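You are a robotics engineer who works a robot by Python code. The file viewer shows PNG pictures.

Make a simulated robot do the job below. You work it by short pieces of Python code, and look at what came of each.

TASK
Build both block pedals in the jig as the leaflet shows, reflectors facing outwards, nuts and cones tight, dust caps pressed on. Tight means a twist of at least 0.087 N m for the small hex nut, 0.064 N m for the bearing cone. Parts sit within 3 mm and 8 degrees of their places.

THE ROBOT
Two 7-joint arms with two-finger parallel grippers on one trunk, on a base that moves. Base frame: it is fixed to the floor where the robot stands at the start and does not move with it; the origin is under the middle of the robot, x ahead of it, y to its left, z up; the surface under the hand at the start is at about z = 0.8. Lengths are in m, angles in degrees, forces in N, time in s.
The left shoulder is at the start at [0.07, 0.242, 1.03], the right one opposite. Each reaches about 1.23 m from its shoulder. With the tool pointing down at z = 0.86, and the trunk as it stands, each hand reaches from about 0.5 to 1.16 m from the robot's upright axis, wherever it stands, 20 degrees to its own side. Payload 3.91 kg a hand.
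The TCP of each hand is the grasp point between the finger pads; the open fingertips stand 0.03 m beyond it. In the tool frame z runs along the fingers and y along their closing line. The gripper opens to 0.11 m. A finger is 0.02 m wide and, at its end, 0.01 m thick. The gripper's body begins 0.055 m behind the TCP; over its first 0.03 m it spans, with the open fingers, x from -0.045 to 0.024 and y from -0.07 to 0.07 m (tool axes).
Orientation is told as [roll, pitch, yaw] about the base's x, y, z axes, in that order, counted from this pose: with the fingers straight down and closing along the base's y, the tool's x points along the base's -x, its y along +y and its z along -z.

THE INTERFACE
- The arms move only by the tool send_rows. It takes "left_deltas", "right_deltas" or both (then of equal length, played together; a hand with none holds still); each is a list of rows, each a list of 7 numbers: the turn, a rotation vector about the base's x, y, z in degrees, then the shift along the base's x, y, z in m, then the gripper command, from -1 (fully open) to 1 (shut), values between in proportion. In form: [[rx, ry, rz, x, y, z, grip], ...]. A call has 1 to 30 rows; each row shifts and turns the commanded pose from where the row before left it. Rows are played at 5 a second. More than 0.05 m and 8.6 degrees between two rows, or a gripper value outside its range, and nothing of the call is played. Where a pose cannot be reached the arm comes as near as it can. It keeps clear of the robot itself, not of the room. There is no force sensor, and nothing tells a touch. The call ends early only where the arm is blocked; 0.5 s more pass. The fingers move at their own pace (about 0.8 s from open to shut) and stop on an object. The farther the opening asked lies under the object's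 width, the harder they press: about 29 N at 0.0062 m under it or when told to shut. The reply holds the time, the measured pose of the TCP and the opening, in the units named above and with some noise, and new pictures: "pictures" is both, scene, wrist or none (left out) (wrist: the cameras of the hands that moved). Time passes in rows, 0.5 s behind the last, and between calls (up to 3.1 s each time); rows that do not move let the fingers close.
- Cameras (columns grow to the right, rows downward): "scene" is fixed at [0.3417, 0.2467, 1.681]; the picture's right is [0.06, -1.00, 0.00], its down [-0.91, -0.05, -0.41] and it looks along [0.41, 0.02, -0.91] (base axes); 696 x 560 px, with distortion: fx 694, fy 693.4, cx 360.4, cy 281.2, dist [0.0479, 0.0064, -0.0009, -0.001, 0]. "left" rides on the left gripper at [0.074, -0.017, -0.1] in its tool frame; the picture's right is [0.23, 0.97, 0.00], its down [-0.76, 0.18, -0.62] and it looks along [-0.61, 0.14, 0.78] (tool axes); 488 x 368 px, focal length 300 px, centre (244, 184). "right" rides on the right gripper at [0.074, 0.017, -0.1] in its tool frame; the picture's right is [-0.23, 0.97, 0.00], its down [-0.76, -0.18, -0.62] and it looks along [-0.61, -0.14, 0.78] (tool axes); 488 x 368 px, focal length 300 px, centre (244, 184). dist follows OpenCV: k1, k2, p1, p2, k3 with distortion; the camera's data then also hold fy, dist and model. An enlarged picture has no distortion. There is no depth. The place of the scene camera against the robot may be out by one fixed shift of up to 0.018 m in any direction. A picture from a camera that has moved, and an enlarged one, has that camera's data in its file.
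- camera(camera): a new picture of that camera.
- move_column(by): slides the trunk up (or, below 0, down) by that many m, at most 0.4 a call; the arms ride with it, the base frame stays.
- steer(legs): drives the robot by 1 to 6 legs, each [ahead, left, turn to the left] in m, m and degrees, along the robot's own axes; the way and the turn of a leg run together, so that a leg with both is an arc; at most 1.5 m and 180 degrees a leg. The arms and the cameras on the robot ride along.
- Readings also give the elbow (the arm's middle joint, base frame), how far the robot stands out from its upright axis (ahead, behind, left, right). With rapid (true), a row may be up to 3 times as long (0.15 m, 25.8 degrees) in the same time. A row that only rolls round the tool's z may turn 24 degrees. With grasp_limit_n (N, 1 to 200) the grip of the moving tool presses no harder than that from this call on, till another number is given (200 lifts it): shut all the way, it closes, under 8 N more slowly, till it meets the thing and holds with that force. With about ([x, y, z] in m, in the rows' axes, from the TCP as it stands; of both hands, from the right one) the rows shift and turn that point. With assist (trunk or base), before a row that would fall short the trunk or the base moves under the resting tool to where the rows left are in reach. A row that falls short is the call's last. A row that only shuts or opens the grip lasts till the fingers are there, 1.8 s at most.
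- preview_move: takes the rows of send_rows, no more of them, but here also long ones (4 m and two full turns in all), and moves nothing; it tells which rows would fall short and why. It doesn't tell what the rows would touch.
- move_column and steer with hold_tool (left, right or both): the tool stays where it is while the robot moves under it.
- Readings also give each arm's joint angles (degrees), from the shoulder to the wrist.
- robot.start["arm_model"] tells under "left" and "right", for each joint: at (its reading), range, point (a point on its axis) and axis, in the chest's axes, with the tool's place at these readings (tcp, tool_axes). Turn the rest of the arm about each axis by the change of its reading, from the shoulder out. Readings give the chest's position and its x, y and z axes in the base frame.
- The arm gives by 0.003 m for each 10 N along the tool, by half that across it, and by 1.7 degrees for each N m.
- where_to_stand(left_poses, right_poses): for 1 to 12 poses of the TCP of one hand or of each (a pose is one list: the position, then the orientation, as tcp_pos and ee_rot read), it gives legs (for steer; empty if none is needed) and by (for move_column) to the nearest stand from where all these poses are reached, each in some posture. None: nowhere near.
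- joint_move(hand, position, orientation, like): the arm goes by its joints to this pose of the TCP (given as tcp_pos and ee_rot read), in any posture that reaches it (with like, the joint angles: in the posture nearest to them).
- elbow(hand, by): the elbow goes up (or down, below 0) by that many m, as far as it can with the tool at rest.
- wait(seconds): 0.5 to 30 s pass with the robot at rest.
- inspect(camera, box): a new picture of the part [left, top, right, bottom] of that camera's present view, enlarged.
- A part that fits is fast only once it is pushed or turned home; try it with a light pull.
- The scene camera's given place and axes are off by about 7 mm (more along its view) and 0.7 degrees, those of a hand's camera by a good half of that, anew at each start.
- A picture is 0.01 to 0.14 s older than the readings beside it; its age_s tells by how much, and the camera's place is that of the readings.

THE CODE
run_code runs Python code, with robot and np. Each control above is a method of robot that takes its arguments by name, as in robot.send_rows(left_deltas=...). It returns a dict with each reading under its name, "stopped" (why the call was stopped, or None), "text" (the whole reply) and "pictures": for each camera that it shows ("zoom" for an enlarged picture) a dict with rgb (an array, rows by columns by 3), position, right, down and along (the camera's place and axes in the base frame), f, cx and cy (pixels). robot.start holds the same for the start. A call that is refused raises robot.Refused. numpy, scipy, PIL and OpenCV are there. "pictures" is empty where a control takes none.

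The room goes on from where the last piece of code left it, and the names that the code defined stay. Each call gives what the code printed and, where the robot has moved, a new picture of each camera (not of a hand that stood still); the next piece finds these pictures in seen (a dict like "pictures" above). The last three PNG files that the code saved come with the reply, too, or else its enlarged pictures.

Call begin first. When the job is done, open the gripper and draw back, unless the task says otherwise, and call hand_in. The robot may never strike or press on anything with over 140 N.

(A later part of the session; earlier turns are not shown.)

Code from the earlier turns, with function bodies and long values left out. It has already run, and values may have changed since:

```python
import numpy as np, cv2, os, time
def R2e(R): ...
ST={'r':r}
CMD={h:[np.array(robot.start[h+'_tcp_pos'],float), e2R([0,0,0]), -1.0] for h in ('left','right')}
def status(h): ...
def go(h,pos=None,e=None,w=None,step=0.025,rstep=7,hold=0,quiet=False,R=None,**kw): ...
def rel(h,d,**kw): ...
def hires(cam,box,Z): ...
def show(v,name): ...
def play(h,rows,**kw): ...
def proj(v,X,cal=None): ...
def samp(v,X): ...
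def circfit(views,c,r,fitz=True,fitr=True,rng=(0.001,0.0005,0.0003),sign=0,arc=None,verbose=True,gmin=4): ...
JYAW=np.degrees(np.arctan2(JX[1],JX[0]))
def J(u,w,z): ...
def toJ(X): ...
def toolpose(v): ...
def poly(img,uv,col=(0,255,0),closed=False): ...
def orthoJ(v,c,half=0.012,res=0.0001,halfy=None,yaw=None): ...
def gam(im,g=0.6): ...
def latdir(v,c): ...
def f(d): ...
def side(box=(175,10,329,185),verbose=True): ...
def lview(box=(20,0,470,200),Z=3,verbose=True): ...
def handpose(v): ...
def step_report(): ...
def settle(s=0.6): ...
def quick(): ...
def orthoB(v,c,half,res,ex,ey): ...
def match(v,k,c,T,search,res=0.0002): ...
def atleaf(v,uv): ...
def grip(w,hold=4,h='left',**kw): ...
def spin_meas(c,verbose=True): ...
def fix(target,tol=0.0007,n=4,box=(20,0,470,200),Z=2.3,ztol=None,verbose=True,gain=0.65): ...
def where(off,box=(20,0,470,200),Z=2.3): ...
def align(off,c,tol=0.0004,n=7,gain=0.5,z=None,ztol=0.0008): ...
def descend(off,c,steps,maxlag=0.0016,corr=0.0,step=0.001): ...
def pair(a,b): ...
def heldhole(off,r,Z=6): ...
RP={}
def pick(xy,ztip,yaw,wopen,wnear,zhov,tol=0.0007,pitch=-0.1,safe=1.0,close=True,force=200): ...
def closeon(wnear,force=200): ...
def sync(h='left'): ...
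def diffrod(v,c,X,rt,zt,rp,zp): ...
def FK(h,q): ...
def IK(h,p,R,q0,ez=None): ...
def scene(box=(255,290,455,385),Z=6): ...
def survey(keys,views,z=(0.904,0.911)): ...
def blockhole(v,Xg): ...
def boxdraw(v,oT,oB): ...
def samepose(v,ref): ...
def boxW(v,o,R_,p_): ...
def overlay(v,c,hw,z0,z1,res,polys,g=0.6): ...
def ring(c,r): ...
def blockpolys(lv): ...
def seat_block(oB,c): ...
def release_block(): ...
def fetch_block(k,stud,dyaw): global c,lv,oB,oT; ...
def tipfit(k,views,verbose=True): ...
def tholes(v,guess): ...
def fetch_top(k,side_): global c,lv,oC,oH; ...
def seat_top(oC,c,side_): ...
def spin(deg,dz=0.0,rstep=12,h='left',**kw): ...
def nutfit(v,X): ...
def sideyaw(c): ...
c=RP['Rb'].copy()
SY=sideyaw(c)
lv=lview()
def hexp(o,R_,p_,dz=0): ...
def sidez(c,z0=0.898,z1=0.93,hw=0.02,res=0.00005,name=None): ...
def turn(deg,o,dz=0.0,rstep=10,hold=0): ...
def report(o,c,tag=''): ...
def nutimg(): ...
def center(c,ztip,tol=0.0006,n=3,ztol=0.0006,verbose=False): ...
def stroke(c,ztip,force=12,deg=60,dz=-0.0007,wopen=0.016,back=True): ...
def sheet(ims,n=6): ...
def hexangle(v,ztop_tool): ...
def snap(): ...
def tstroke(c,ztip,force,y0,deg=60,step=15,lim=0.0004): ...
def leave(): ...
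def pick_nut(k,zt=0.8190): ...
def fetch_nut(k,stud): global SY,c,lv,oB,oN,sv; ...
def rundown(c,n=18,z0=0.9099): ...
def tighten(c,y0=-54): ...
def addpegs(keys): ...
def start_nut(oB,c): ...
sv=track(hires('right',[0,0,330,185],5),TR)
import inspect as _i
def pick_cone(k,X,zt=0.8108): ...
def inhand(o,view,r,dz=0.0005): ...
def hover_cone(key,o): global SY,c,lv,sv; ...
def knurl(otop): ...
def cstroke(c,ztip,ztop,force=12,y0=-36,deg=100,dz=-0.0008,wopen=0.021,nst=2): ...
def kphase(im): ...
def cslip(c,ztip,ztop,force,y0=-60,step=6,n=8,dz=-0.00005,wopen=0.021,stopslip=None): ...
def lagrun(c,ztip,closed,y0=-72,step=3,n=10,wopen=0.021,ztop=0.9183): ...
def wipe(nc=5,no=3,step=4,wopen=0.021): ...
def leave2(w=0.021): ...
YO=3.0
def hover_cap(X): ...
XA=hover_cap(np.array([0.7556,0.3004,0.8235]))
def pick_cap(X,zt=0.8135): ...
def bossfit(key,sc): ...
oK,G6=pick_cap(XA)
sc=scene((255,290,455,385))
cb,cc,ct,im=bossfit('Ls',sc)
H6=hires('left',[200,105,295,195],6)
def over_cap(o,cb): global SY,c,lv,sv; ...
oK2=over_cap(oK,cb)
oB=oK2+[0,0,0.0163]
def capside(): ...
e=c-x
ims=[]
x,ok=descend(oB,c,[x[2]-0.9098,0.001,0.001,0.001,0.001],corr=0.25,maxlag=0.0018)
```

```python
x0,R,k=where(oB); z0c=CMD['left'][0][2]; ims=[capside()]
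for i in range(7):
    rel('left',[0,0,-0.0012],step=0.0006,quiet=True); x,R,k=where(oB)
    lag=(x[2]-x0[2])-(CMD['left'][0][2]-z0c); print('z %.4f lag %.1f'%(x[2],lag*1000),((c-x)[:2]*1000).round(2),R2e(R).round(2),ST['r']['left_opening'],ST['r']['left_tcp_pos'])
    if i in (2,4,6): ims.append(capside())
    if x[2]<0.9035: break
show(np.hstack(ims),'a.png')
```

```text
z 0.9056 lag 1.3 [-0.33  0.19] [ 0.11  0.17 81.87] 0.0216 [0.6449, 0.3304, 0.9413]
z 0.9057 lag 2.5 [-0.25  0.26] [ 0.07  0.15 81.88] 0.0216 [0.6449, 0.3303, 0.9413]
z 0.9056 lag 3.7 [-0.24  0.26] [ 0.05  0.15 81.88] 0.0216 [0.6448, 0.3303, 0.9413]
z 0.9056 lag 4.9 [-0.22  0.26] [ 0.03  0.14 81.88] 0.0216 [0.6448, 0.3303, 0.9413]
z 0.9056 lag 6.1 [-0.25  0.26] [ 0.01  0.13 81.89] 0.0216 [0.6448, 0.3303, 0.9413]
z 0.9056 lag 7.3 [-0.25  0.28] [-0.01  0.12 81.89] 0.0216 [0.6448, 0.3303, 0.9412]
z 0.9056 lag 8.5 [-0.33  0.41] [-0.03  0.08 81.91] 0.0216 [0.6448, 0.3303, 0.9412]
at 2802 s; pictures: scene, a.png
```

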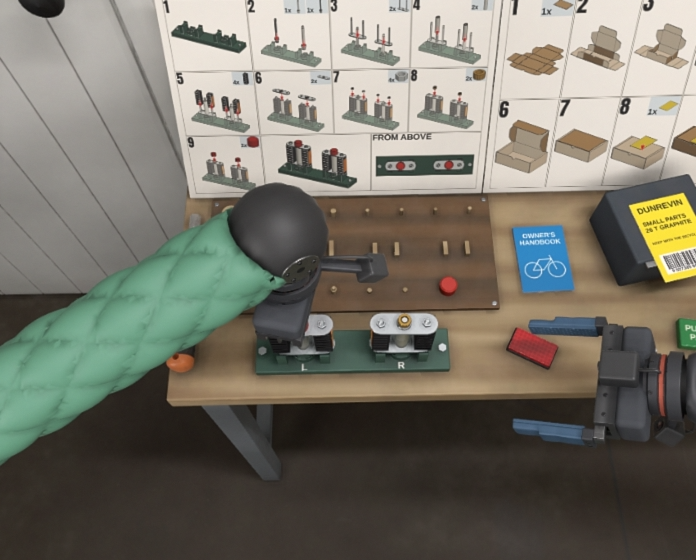

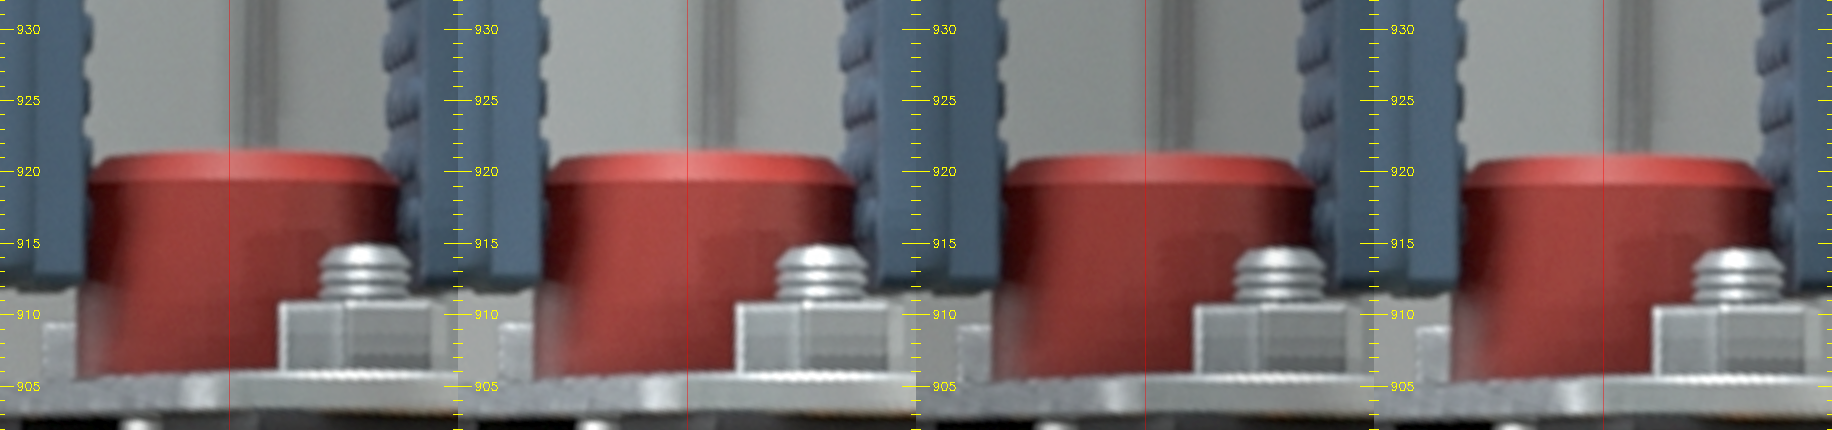

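```python
rel('left',[0,0,z0c-CMD['left'][0][2]],step=0.0015,quiet=True); x,R,k=where(oB); print(x); ims=[capside()]
for i in range(4):
    rel('left',[0,0,0.0008],step=0.0004,quiet=True); x,R,k=where(oB); print('z %.4f cmd %.1f'%(x[2],(CMD['left'][0][2]-z0c)*1000),((c-x)[:2]*1000).round(2)); ims.append(capside())
    if x[2]>0.9072: break
show(np.hstack(ims),'a.png')
```

```text
[0.6448 0.3311 0.906 ]
z 0.9060 cmd 0.8 [-0.45  0.34]
z 0.9064 cmd 1.6 [-0.39  0.62]
z 0.9067 cmd 2.4 [-0.5  -0.24]
z 0.9084 cmd 3.2 [-0.01  0.08]
at 2809 s; pictures: scene
```

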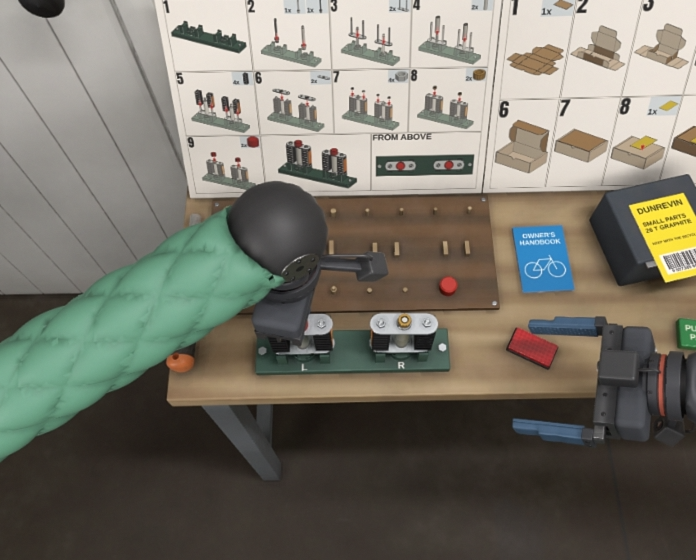

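```python
show(np.vstack([np.hstack([ims[0],ims[2]]),np.hstack([ims[3],ims[4]])]),'b.png')
```

```text
at 2809 s; pictures: b.png
```

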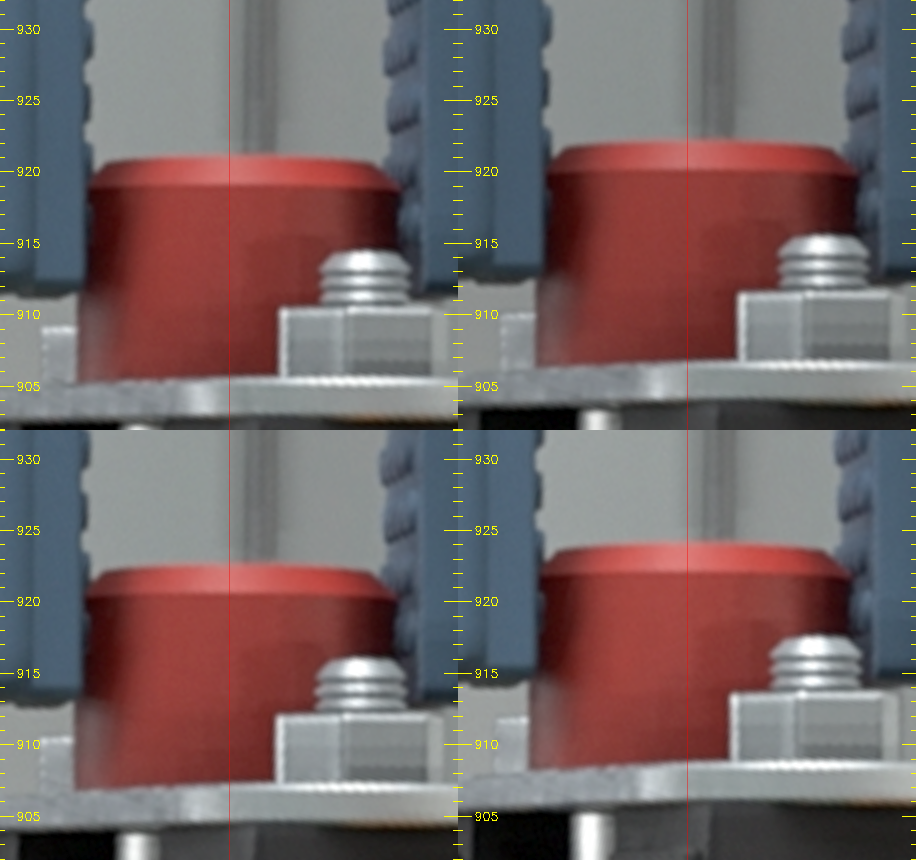

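```python
def setdown():
    rel('left',[0,0,z0c-0.003-CMD['left'][0][2]],step=0.0008,quiet=True); x,R,k=where(oB); print('down',x); 
    rel('left',[0,0,0.0025],step=0.0008,quiet=True); go('left',w=0.032,hold=3,quiet=True); settle(); s=sidez(c,0.895,0.932,0.022,0.00006)
    rel('left',[0,0,0.016],step=0.003,quiet=True); rel('left',[0,0,0.055],step=0.015,quiet=True); sync(); return s
show(setdown(),'b.png')
XB=hover_cap(np.array([0.7446,0.1464,0.8235]))
```

```text
down [0.6445 0.331  0.9056]
  fix err mm [ 0.52 -2.5  -3.47] feat 3 rot [0.08 0.07 4.24]
  fix err mm [-0.42 -0.52 -1.12] feat 3 rot [0.04 0.01 4.23]
circ [0.7444 0.1465 0.8235] d=19.02 n 72 med 0.023 inl 0.96
at 2826 s; pictures: scene, left, b.png, c.png, a.png
```

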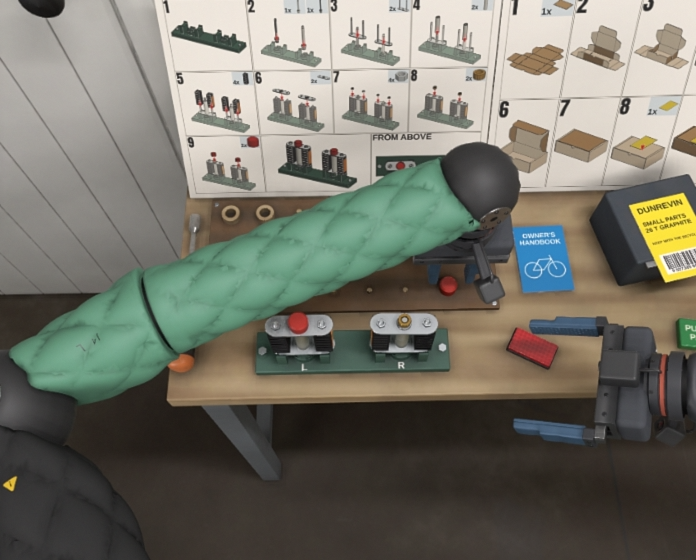

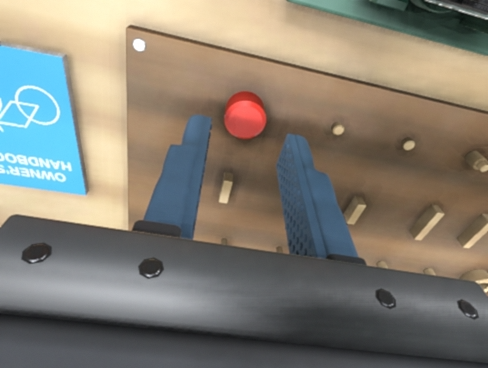

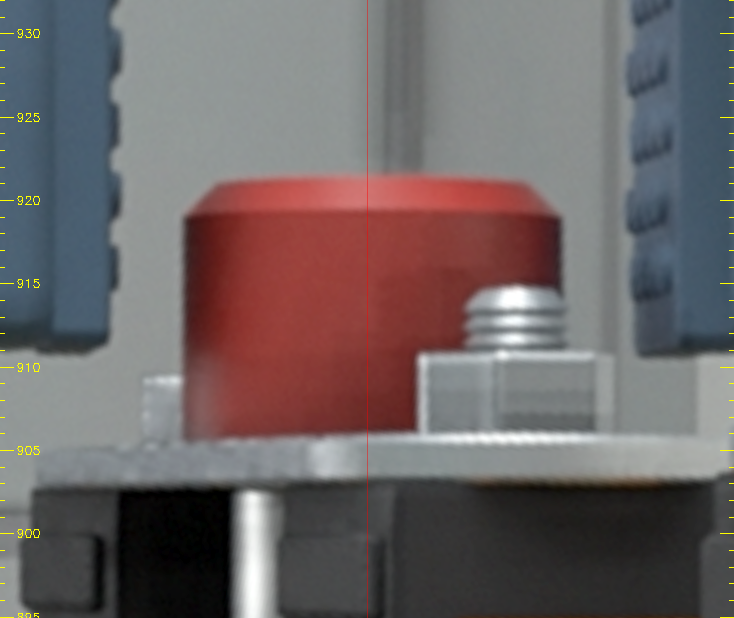

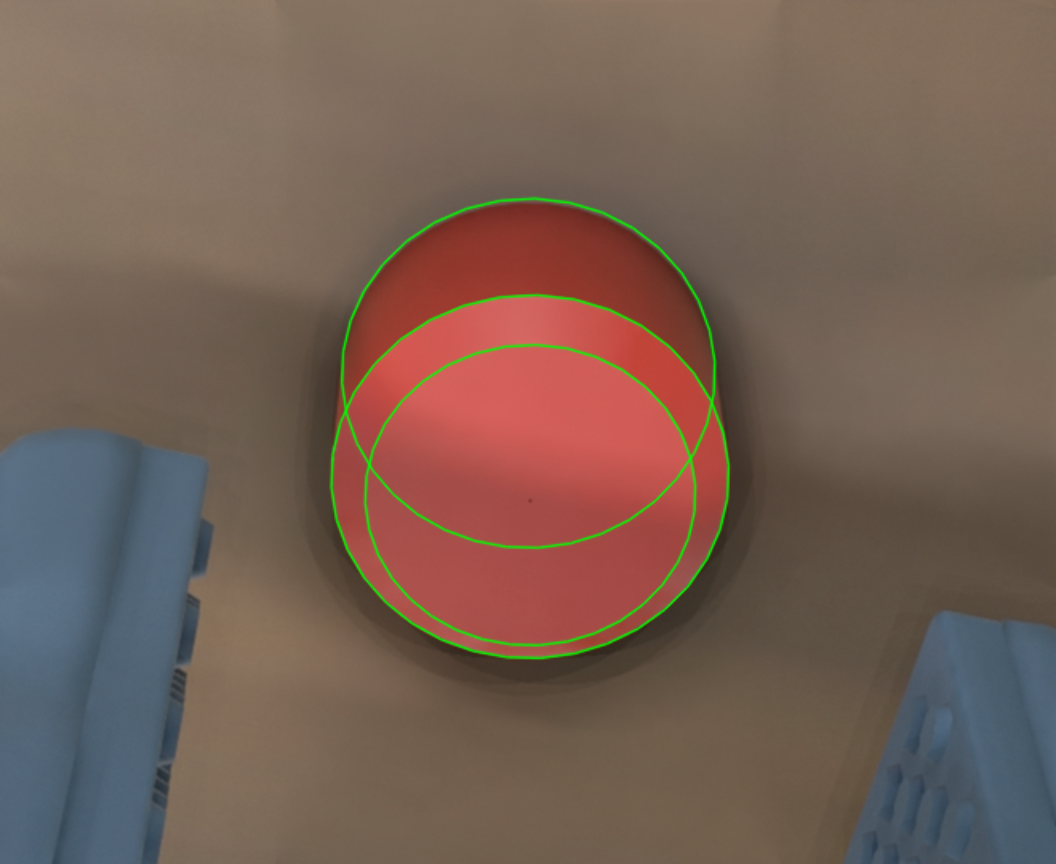

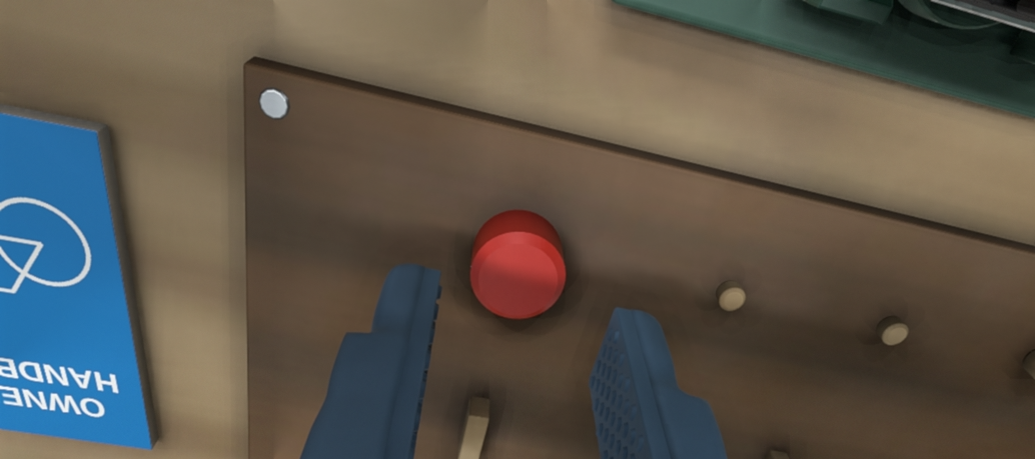

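```python
oK,G6=pick_cap(XB)
go('left',CMD['left'][0]+[0.0,0.0,0.02],quiet=True)
sc=scene((255,290,455,385)); cb,cc,ct,im=bossfit('Rs',sc); show(im,'a.png')
assert np.linalg.norm((cb-cc)[:2])<0.0015
oK2=over_cap(oK,cb)
```

```text
fix err mm [ 0.29  0.26 -2.55] feat 3 rot [0.03 0.04 4.27]
  fix err mm [ 0.39  0.22 -1.1 ] feat 3 rot [0.01 0.   4.25]
  fix err mm [ 0.39  0.22 -1.12] feat 3 rot [0.01 0.   4.26]
  fix err mm [ 0.42  0.91 -0.27] feat 3 rot [0.11 0.05 4.29]
  fix err mm [-0.52  0.9  -0.76] feat 3 rot [0.1  0.03 4.27]
  fix err mm [-0.39 -0.15 -0.27] feat 3 rot [0.09 0.04 4.29]
opening 0.0281
opening 0.0221
opening 0.0218
reg 3 d [-0.05  0.    0.06] [-0.   0.2 -0.4] res 0.053
grasp tcp [0.7447 0.1467 0.8438] [0.0779 0.1589 4.2729]
cap top in tool [ 0.1875 -0.1767 20.2563]
circ [0.6518 0.2083 0.9093] d=18.00 n 46 med 0.04 inl 0.96
circ [0.653  0.208  0.9183] d=9.50 n 71 med 0.043 inl 0.97
Rs [0.653  0.208  0.9177] [  0.03 -61.89]
sync [ 1.8  2.6 -1.8]
reg 8 d [ 0.   -0.05 -0.04] [-0.6  0.5  0.7] res 0.087
track 22 [ 0.05 -0.07 -0.02] [-0.17 -0.16  0.22] res px 0.38
circ [0.6494 0.2062 0.9411] d=19.00 n 72 med 0.024 inl 1.00
top in tool [ 0.3971 -0.1031 20.2566]
[-0.0024 -0.0021  0.0068] [-0.0091  0.0931 75.0504]
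at 2848 s; pictures: scene, left, a.png, c.png, b.png
```

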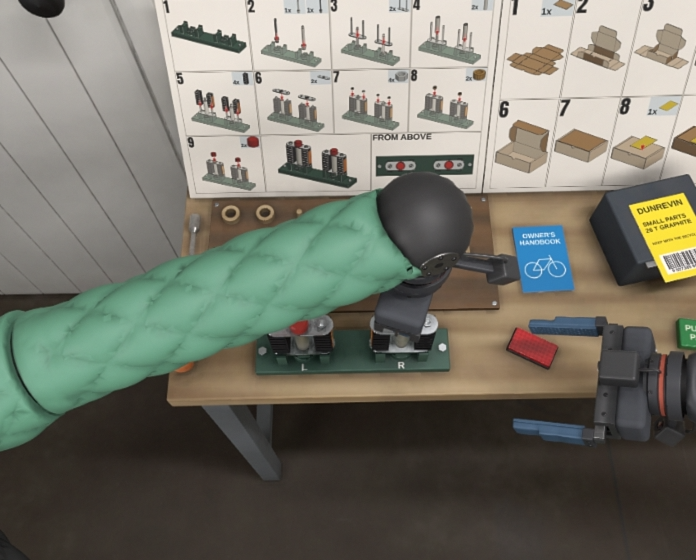

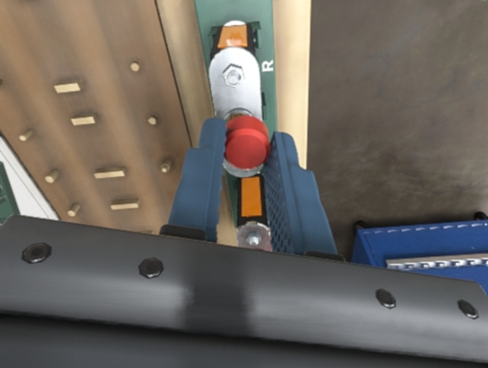

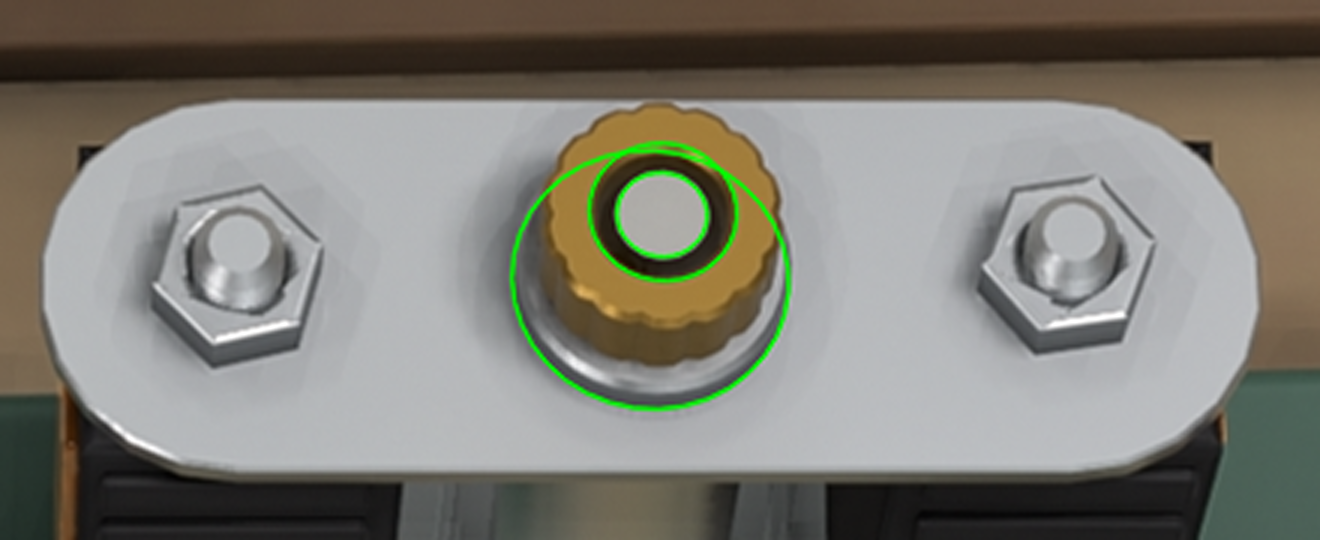

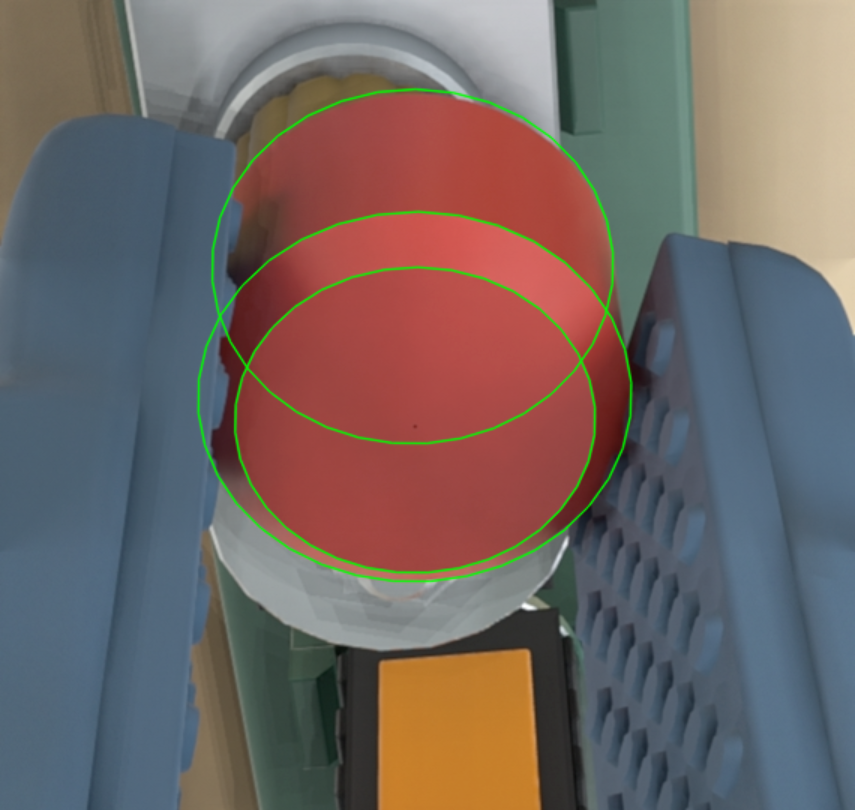

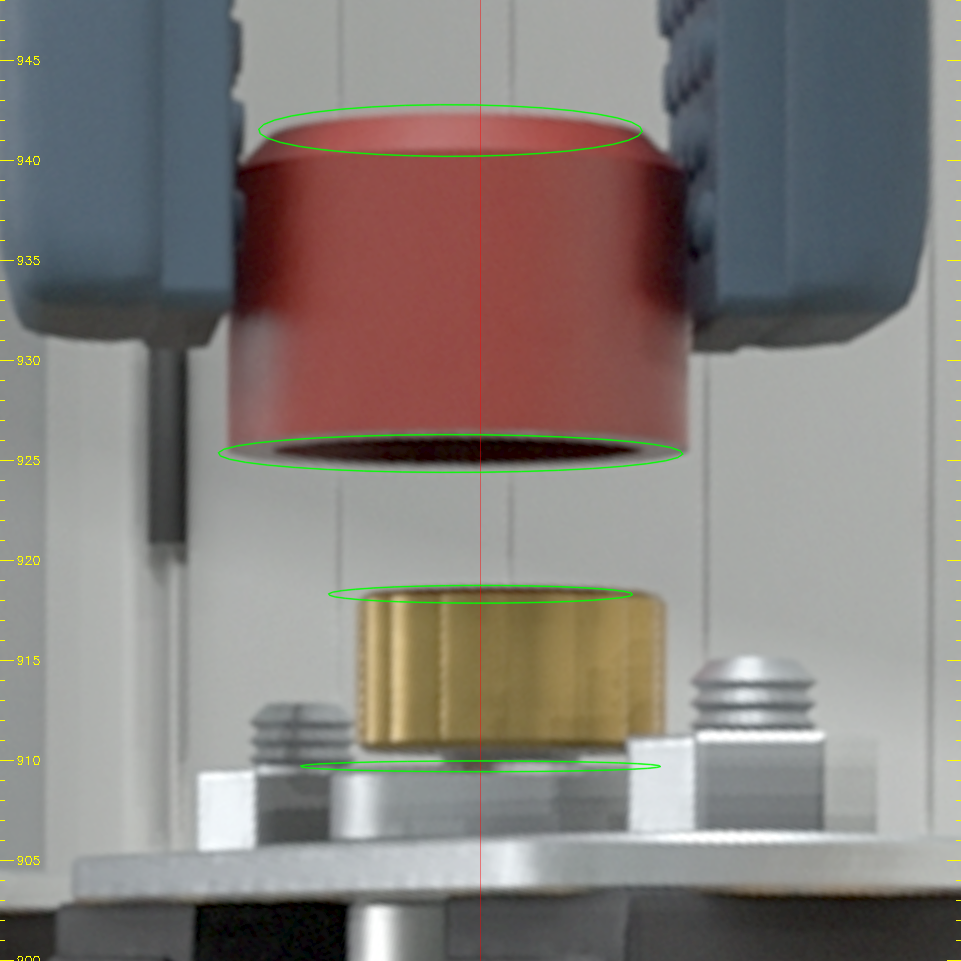

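```python
c=np.array([0.6529,0.2081,0.9183]); oB=oK2+[0,0,0.016]
x,R,k=where(oB); e=c-x; rel('left',[e[0]*0.8,e[1]*0.8,0.9215-x[2]],step=0.0015,quiet=True)
x,ok=align(oB,c,0.0006,n=8,gain=0.4); ims=[capside()]
assert np.linalg.norm((x-c)[:2])<0.001
x,ok=descend(oB,c,[x[2]-0.9170,0.0025,0.0025],corr=0.25,maxlag=0.002); ims.append(capside())
assert ok
x,ok=align(oB,c,0.0005,n=8,gain=0.35)
x,ok=descend(oB,c,[x[2]-0.9098,0.001,0.001,0.001,0.001],corr=0.25,maxlag=0.0018); ims.append(capside())
show(np.hstack(ims),'a.png')
```

```text
align err [0.03 0.79 0.  ] z 0.9220 rot [-0.08  0.13 75.06] feat 8
  align err [-0.03 -0.35  0.  ] z 0.9217 rot [-0.12  0.13 75.04] feat 8
  down z 0.9168 lag -0.2 err [ 0.72 -0.35] rot [-0.11  0.17 75.02] feat 8
  down z 0.9141 lag -0.4 err [-0.26 -0.23] rot [-0.12  0.16 75.05] feat 8
  down z 0.9128 lag 0.8 err [0.57 0.83] rot [-0.14  0.12 75.04] feat 8
  align err [0.56 0.84 0.  ] z 0.9128 rot [-0.14  0.12 75.04] feat 8
  align err [0.57 0.84 0.  ] z 0.9128 rot [-0.14  0.12 75.05] feat 8
  align err [-0.84  0.75  0.  ] z 0.9129 rot [-0.06  0.13 75.06] feat 8
  align err [-0.72 -0.9   0.  ] z 0.9122 rot [-0.11  0.17 75.05] feat 8
  align err [-0.23  0.14  0.  ] z 0.9122 rot [-0.09  0.05 75.05] feat 8
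  down z 0.9092 lag -0.5 err [-0.34 -0.99] rot [-0.1   0.12 75.04] feat 8
  down z 0.9097 lag 1.0 err [-0.46 -0.51] rot [-0.1   0.12 75.03] feat 8
  down z 0.9079 lag 0.1 err [-0.54 -0.26] rot [-0.09  0.14 75.04] feat 8
  down z 0.9069 lag 0.2 err [ 0.11 -0.04] rot [-0.14  0.13 75.03] feat 8
  down z 0.9063 lag 0.5 err [ 0.83 -0.64] rot [-0.1   0.18 75.04] feat 8
at 2868 s; pictures: scene, left, a.png
```

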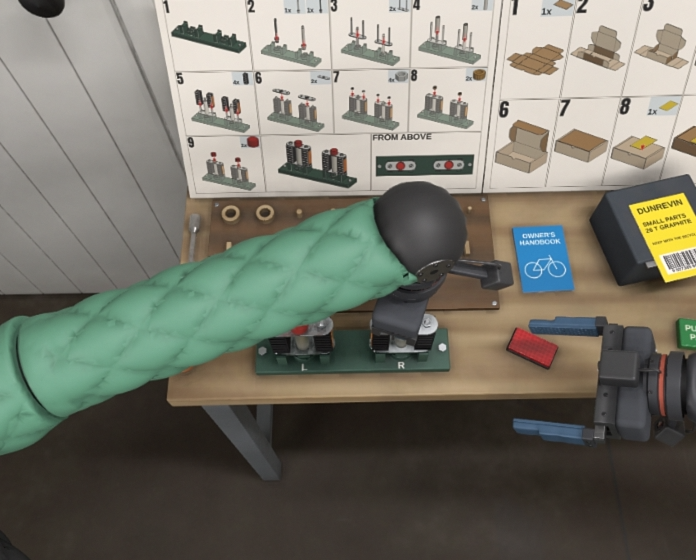

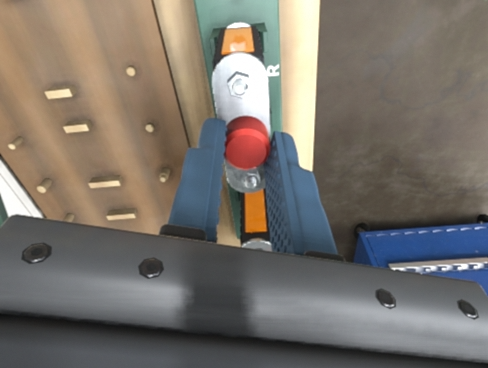

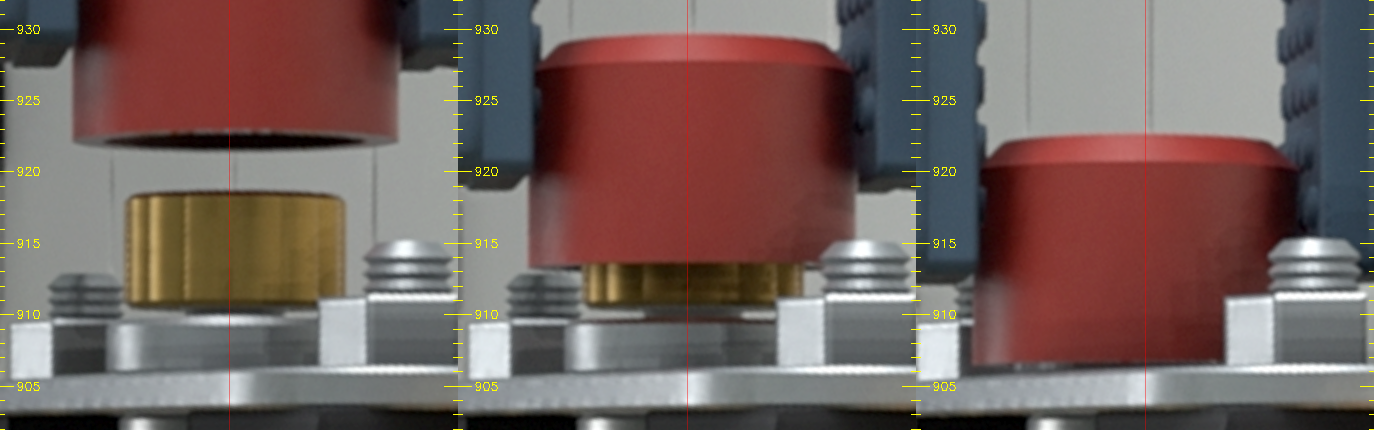

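```python
rel('left',[0.0002,-0.0002,-0.0004],quiet=True)
x0,R,k=where(oB); z0c=CMD['left'][0][2]; ims=[]
for i in range(7):
    rel('left',[0,0,-0.0012],step=0.0006,quiet=True); x,R,k=where(oB)
    lag=(x[2]-x0[2])-(CMD['left'][0][2]-z0c); print('z %.4f lag %.1f'%(x[2],lag*1000),((c-x)[:2]*1000).round(2),R2e(R).round(2),ST['r']['left_opening'])
    if x[2]<0.9035: break
ims.append(capside())
rel('left',[0,0,z0c-CMD['left'][0][2]],step=0.0015,quiet=True); x,R,k=where(oB); print(x); ims.append(capside())
for i in range(4):
    rel('left',[0,0,0.0008],step=0.0004,quiet=True); x,R,k=where(oB); print('z %.4f cmd %.1f'%(x[2],(CMD['left'][0][2]-z0c)*1000),((c-x)[:2]*1000).round(2))
    if x[2]>0.9072: break
ims.append(capside())
show(np.hstack(ims),'a.png')
```

```text
z 0.9051 lag 1.2 [ 0.74 -0.59] [-0.18  0.17 75.02] 0.0218
z 0.9052 lag 2.5 [ 0.4  -0.49] [-0.24  0.23 75.03] 0.0218
z 0.9052 lag 3.7 [ 0.37 -0.49] [-0.21  0.22 75.03] 0.0218
z 0.9050 lag 4.8 [ 0.28 -0.45] [-0.18  0.18 75.03] 0.0218
z 0.9053 lag 6.2 [ 0.08 -0.16] [-0.09  0.1  75.07] 0.0218
z 0.9053 lag 7.4 [ 0.03 -0.26] [-0.12  0.19 75.07] 0.0218
z 0.9052 lag 8.5 [ 0.42 -0.24] [-0.33  0.11 75.05] 0.0218
[0.6534 0.2068 0.9062]
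z 0.9060 cmd 0.8 [0.37 1.52]
z 0.9066 cmd 1.6 [0.32 1.07]
z 0.9079 cmd 2.4 [0.43 0.86]
at 2883 s; pictures: scene, a.png
```

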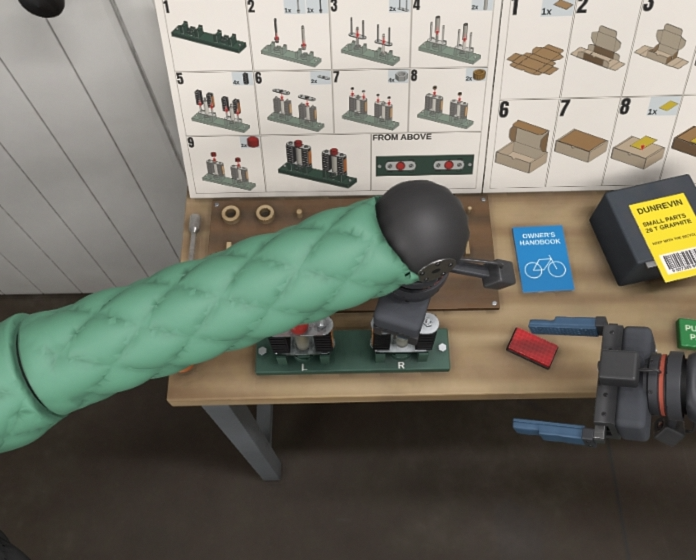

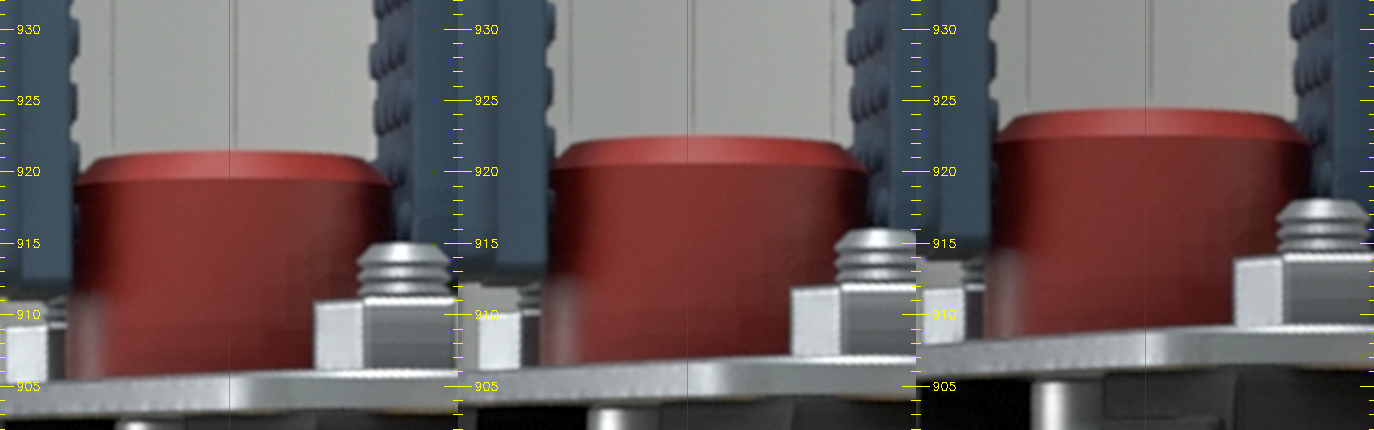

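```python
rel('left',[0,0.0004,0],quiet=True)
s=setdown(); show(s,'b.png')
go('left',[0.60,0.27,1.06],[0,0,JYAW+80],w=0.06,step=0.02,quiet=True)
go('left',[0.60,0.52,1.08],[0,0,JYAW],step=0.025,quiet=True); sync()
sc=scene((255,290,455,385)); show(sc,'a.png')
lf=hires('scene',[262,128,482,196],6); show(lf,'c.png')
```

```text
down [0.6526 0.2079 0.9051]
sync [-0.1 -2.6  1.8]
sync [-2.9  0.4 -2.2]
at 2896 s; pictures: scene, left, b.png, a.png, c.png
```

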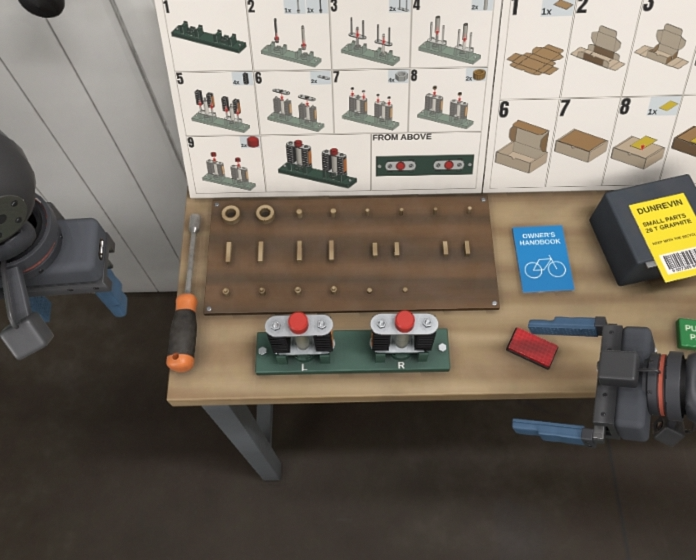

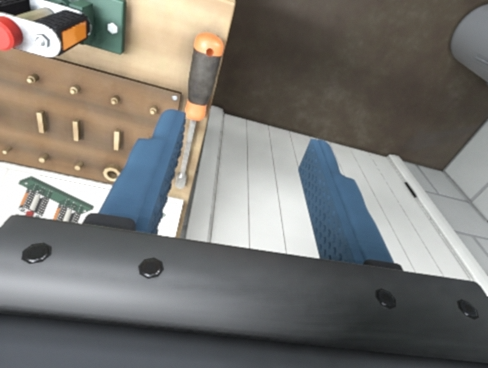

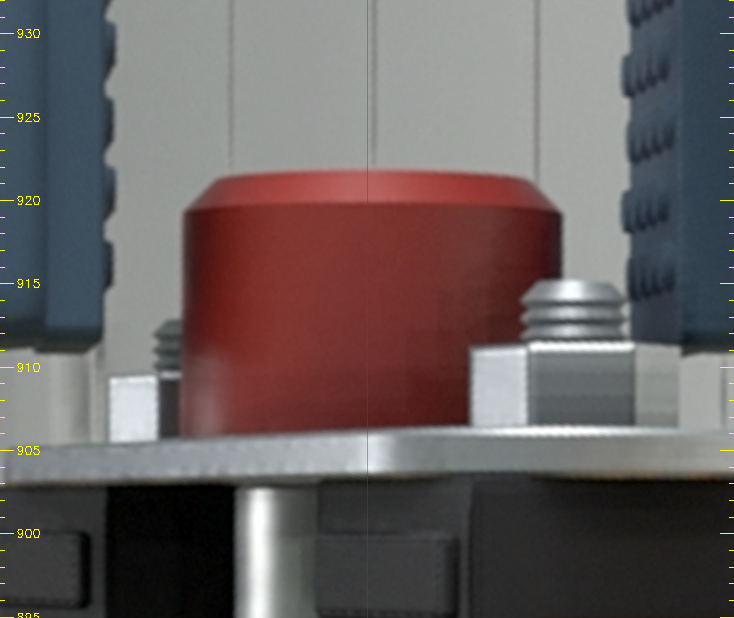

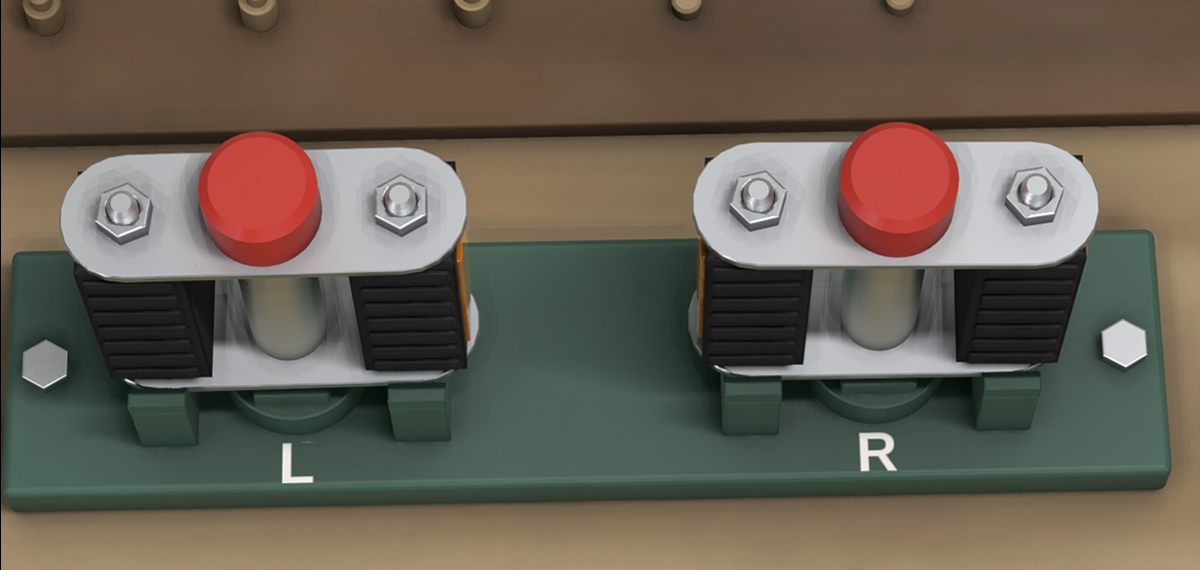

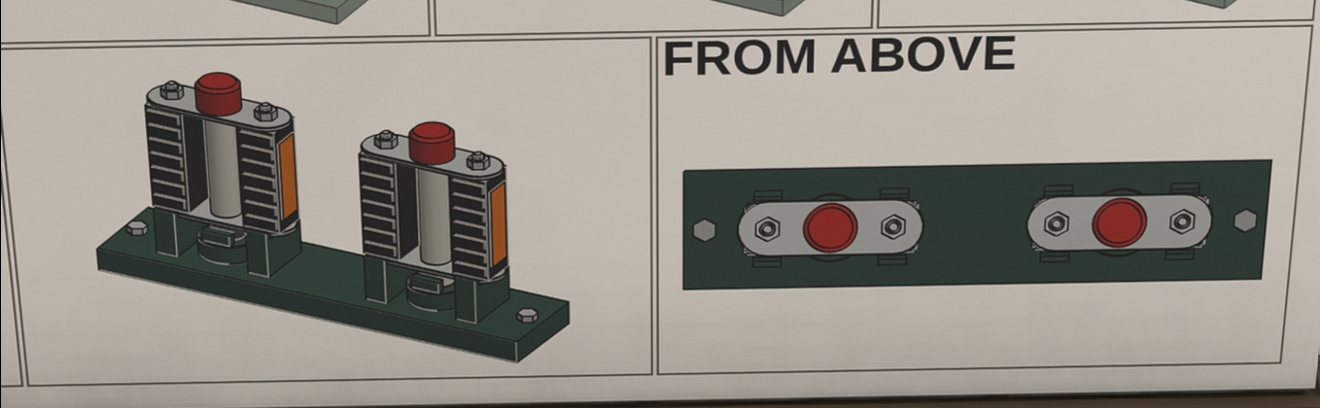

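```python
for key in ('Ls','Rs'):
    q,r=circfit([sc],np.r_[RP[key][:2],0.9216],0.0095,fitz=False,fitr=True,gmin=1.5,verbose=False); print(key,'cap centre in jig',(toJ(q)[:2]*1000).round(1),'d',round(r*2000,1))
tp_={k:toJ(tipfit(k,[sc],False)) for k in ('La','Lb','Ra','Rb')}
for a_,b_ in (('La','Lb'),('Ra','Rb')):
    d=tp_[a_]-tp_[b_]; print(a_,b_,(tp_[a_][:2]*1000).round(1),(tp_[b_][:2]*1000).round(1),'yaw %.1f'%np.degrees(np.arctan2(-d[0],abs(d[1]))))
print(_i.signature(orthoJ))
# rectify onto a horizontal plane: rib directions give the blocks' yaw
us=np.arange(0.03,-0.03,-0.0001); ws=np.arange(0.115,-0.115,-0.00015)
X=np.array([[J(0,0,0.88)]])+us[:,None,None]*(np.array(J(1,0,0.88))-np.array(J(0,0,0.88)))+ws[None,:,None]*(np.array(J(0,1,0.88))-np.array(J(0,0,0.88)))
us=np.arange(0.03,-0.03,-0.00015); X=np.array([[J(0,0,0.88)]])+us[:,None,None]*(np.array(J(1,0,0.88))-np.array(J(0,0,0.88)))+ws[None,:,None]*(np.array(J(0,1,0.88))-np.array(J(0,0,0.88)))
O=np.nan_to_num(samp(sc,X)).clip(0,255).astype(np.uint8); show(gam(O,0.55),'a.png')
g=cv2.GaussianBlur(O.astype(np.float32).mean(2),(0,0),1.2); gy,gx=np.gradient(g)
for w0 in (0.089,0.035,-0.035,-0.089):
    j=np.abs(ws-w0)<0.006; i=(us<-0.004)&(us>-0.016); a=gx[np.ix_(i,j)]; b=gy[np.ix_(i,j)]
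    print('block',w0,'rib angle %.1f'%np.degrees(0.5*np.arctan2(2*(a*b).sum(),(b*b-a*a).sum())))
s=hires('right',[165,0,345,150],6); show(cv2.rotate(gam(s['img'],0.8),cv2.ROTATE_180),'b.png')
l=hires('left',[0,0,140,100],6); show(gam(l['img'],0.8),'c.png')
```

```text
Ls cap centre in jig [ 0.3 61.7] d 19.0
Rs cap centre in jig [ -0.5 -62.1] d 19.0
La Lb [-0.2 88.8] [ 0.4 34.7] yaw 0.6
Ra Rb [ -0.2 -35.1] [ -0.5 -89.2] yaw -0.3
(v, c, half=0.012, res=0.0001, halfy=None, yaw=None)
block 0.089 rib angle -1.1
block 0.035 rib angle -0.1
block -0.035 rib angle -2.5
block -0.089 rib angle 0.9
at 2896 s; pictures: a.png, b.png, c.png
```

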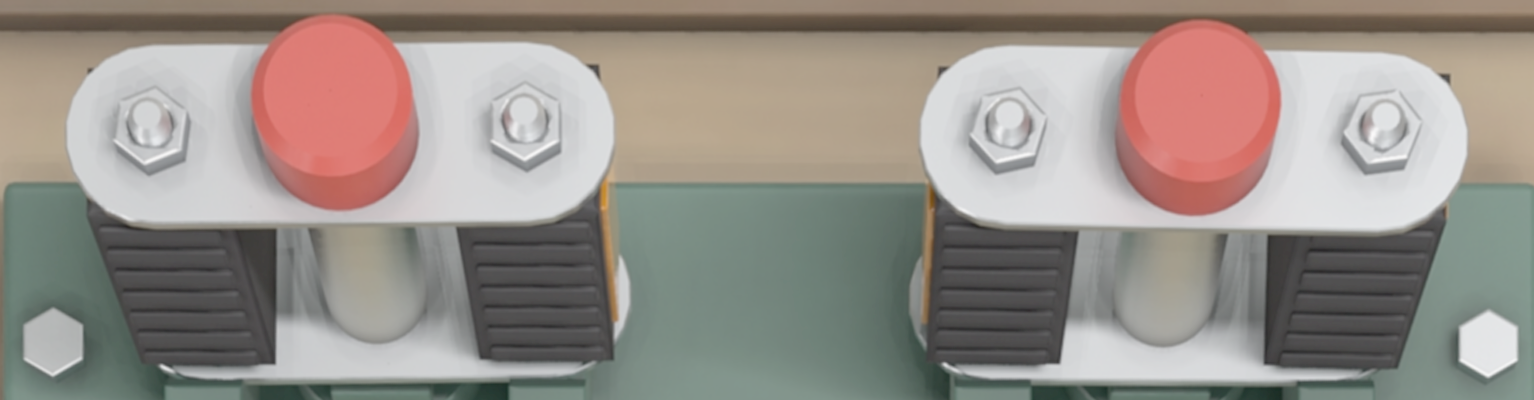

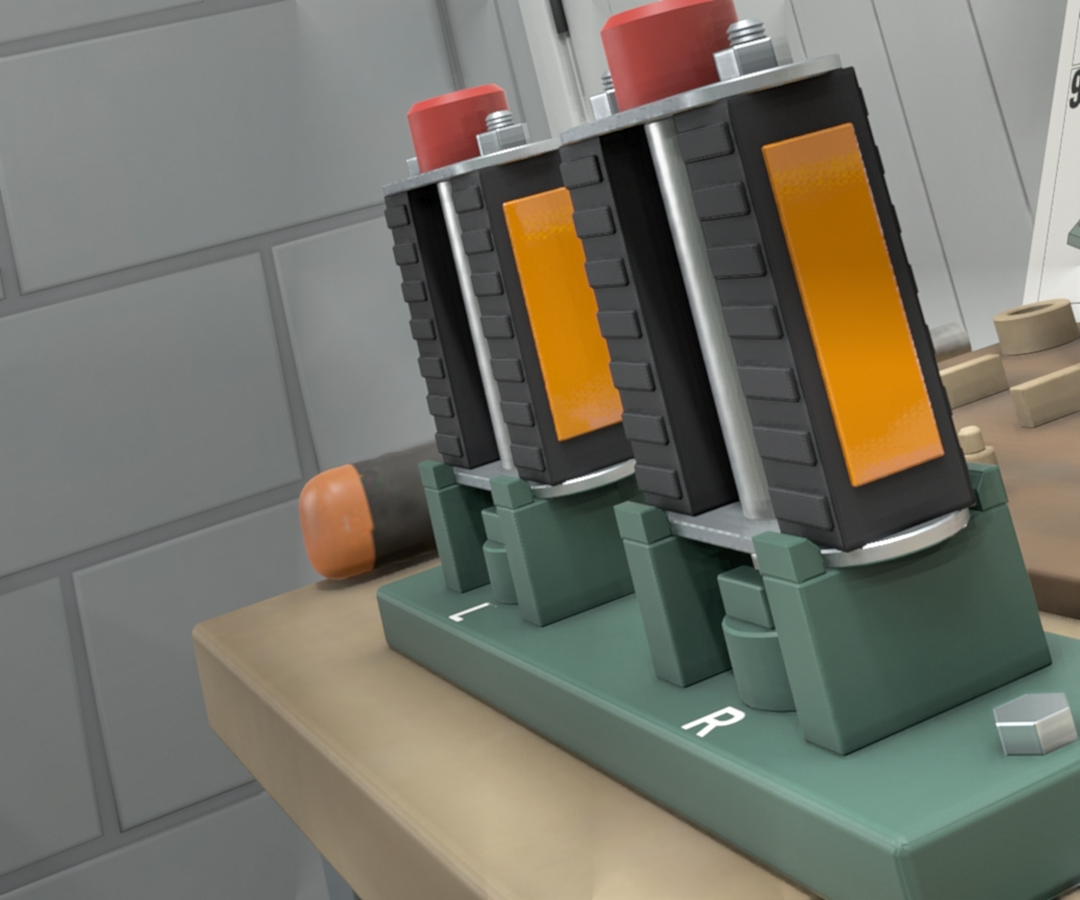

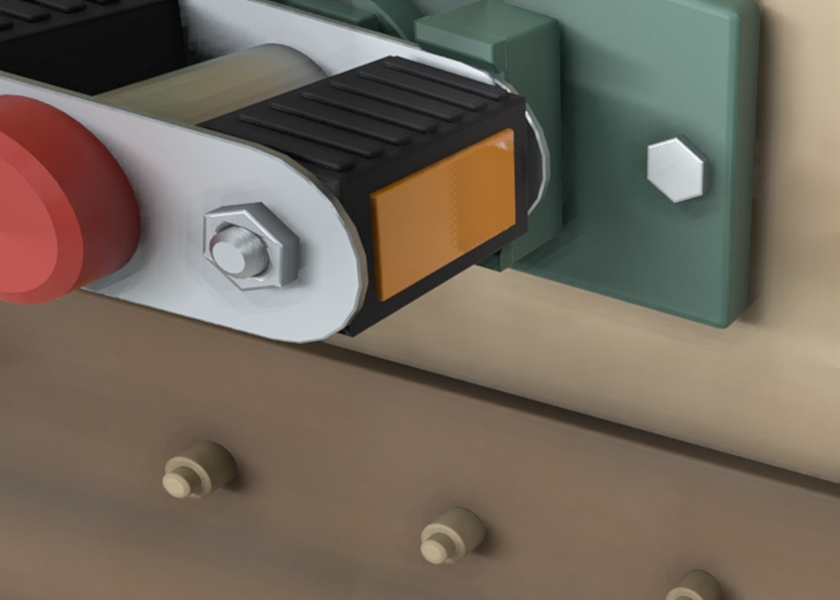

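```python
go('left',[0.55,0.52,1.12],w=0.11,step=0.02,hold=3)
sync('right')
rows=[[0,0,0,0,0,0.026,-1]]*5+[[0,0,0,-0.008,-0.02,0.005,-1]]*6
p=robot.preview_move(right_deltas=rows); print(p['text'][:600])
```

```text
left t=2898.0 pos=[0.5521 0.5215 1.1199] rot=[-0.2, 0.0, 7.0] open=0.1099 err(mm)=[ 2.1  1.5 -0.1] rerr=[-0.2 -0.   2.8] q=[114.2, 81.4, -82.8, 116.1, 108.0, -115.4, 46.1]
every row is in reach
at 2899 s; pictures: scene, left
```

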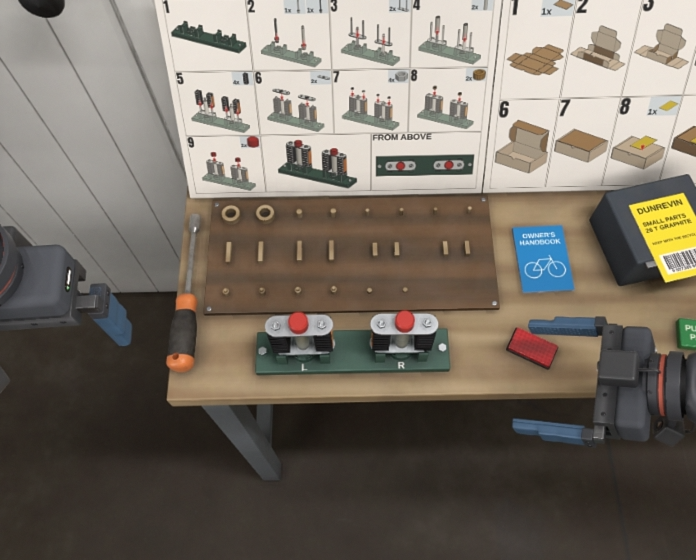

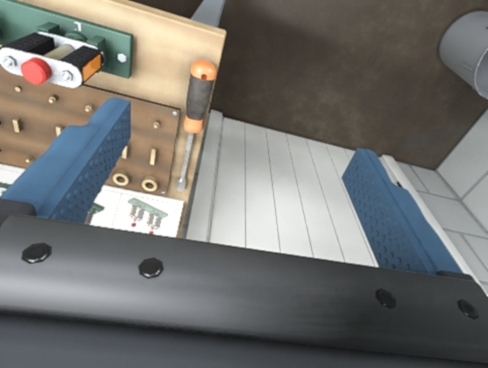

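```python
play('right',rows); status('right'); settle(2)
now=robot.camera(camera='scene')['pictures']['scene']['rgb']
st=robot.start['pictures']['scene']['rgb']
show(np.hstack([np.array(st),np.array(now)]).astype(np.uint8),'a.png')
show(scene((255,290,455,385)),'b.png')
```

```text
right t=2903.7 pos=[ 0.5431 -0.0734  1.083 ] rot=[5.4, -63.5, 73.7] open=0.1102 err(mm)=[-2.2  2.2  0.7] rerr=[-0.2  0.  -0.1] q=[155.8, 47.4, -147.0, 136.4, -157.1, -16.8, -89.5]
at 2906 s; pictures: scene, right, a.png, b.png
```

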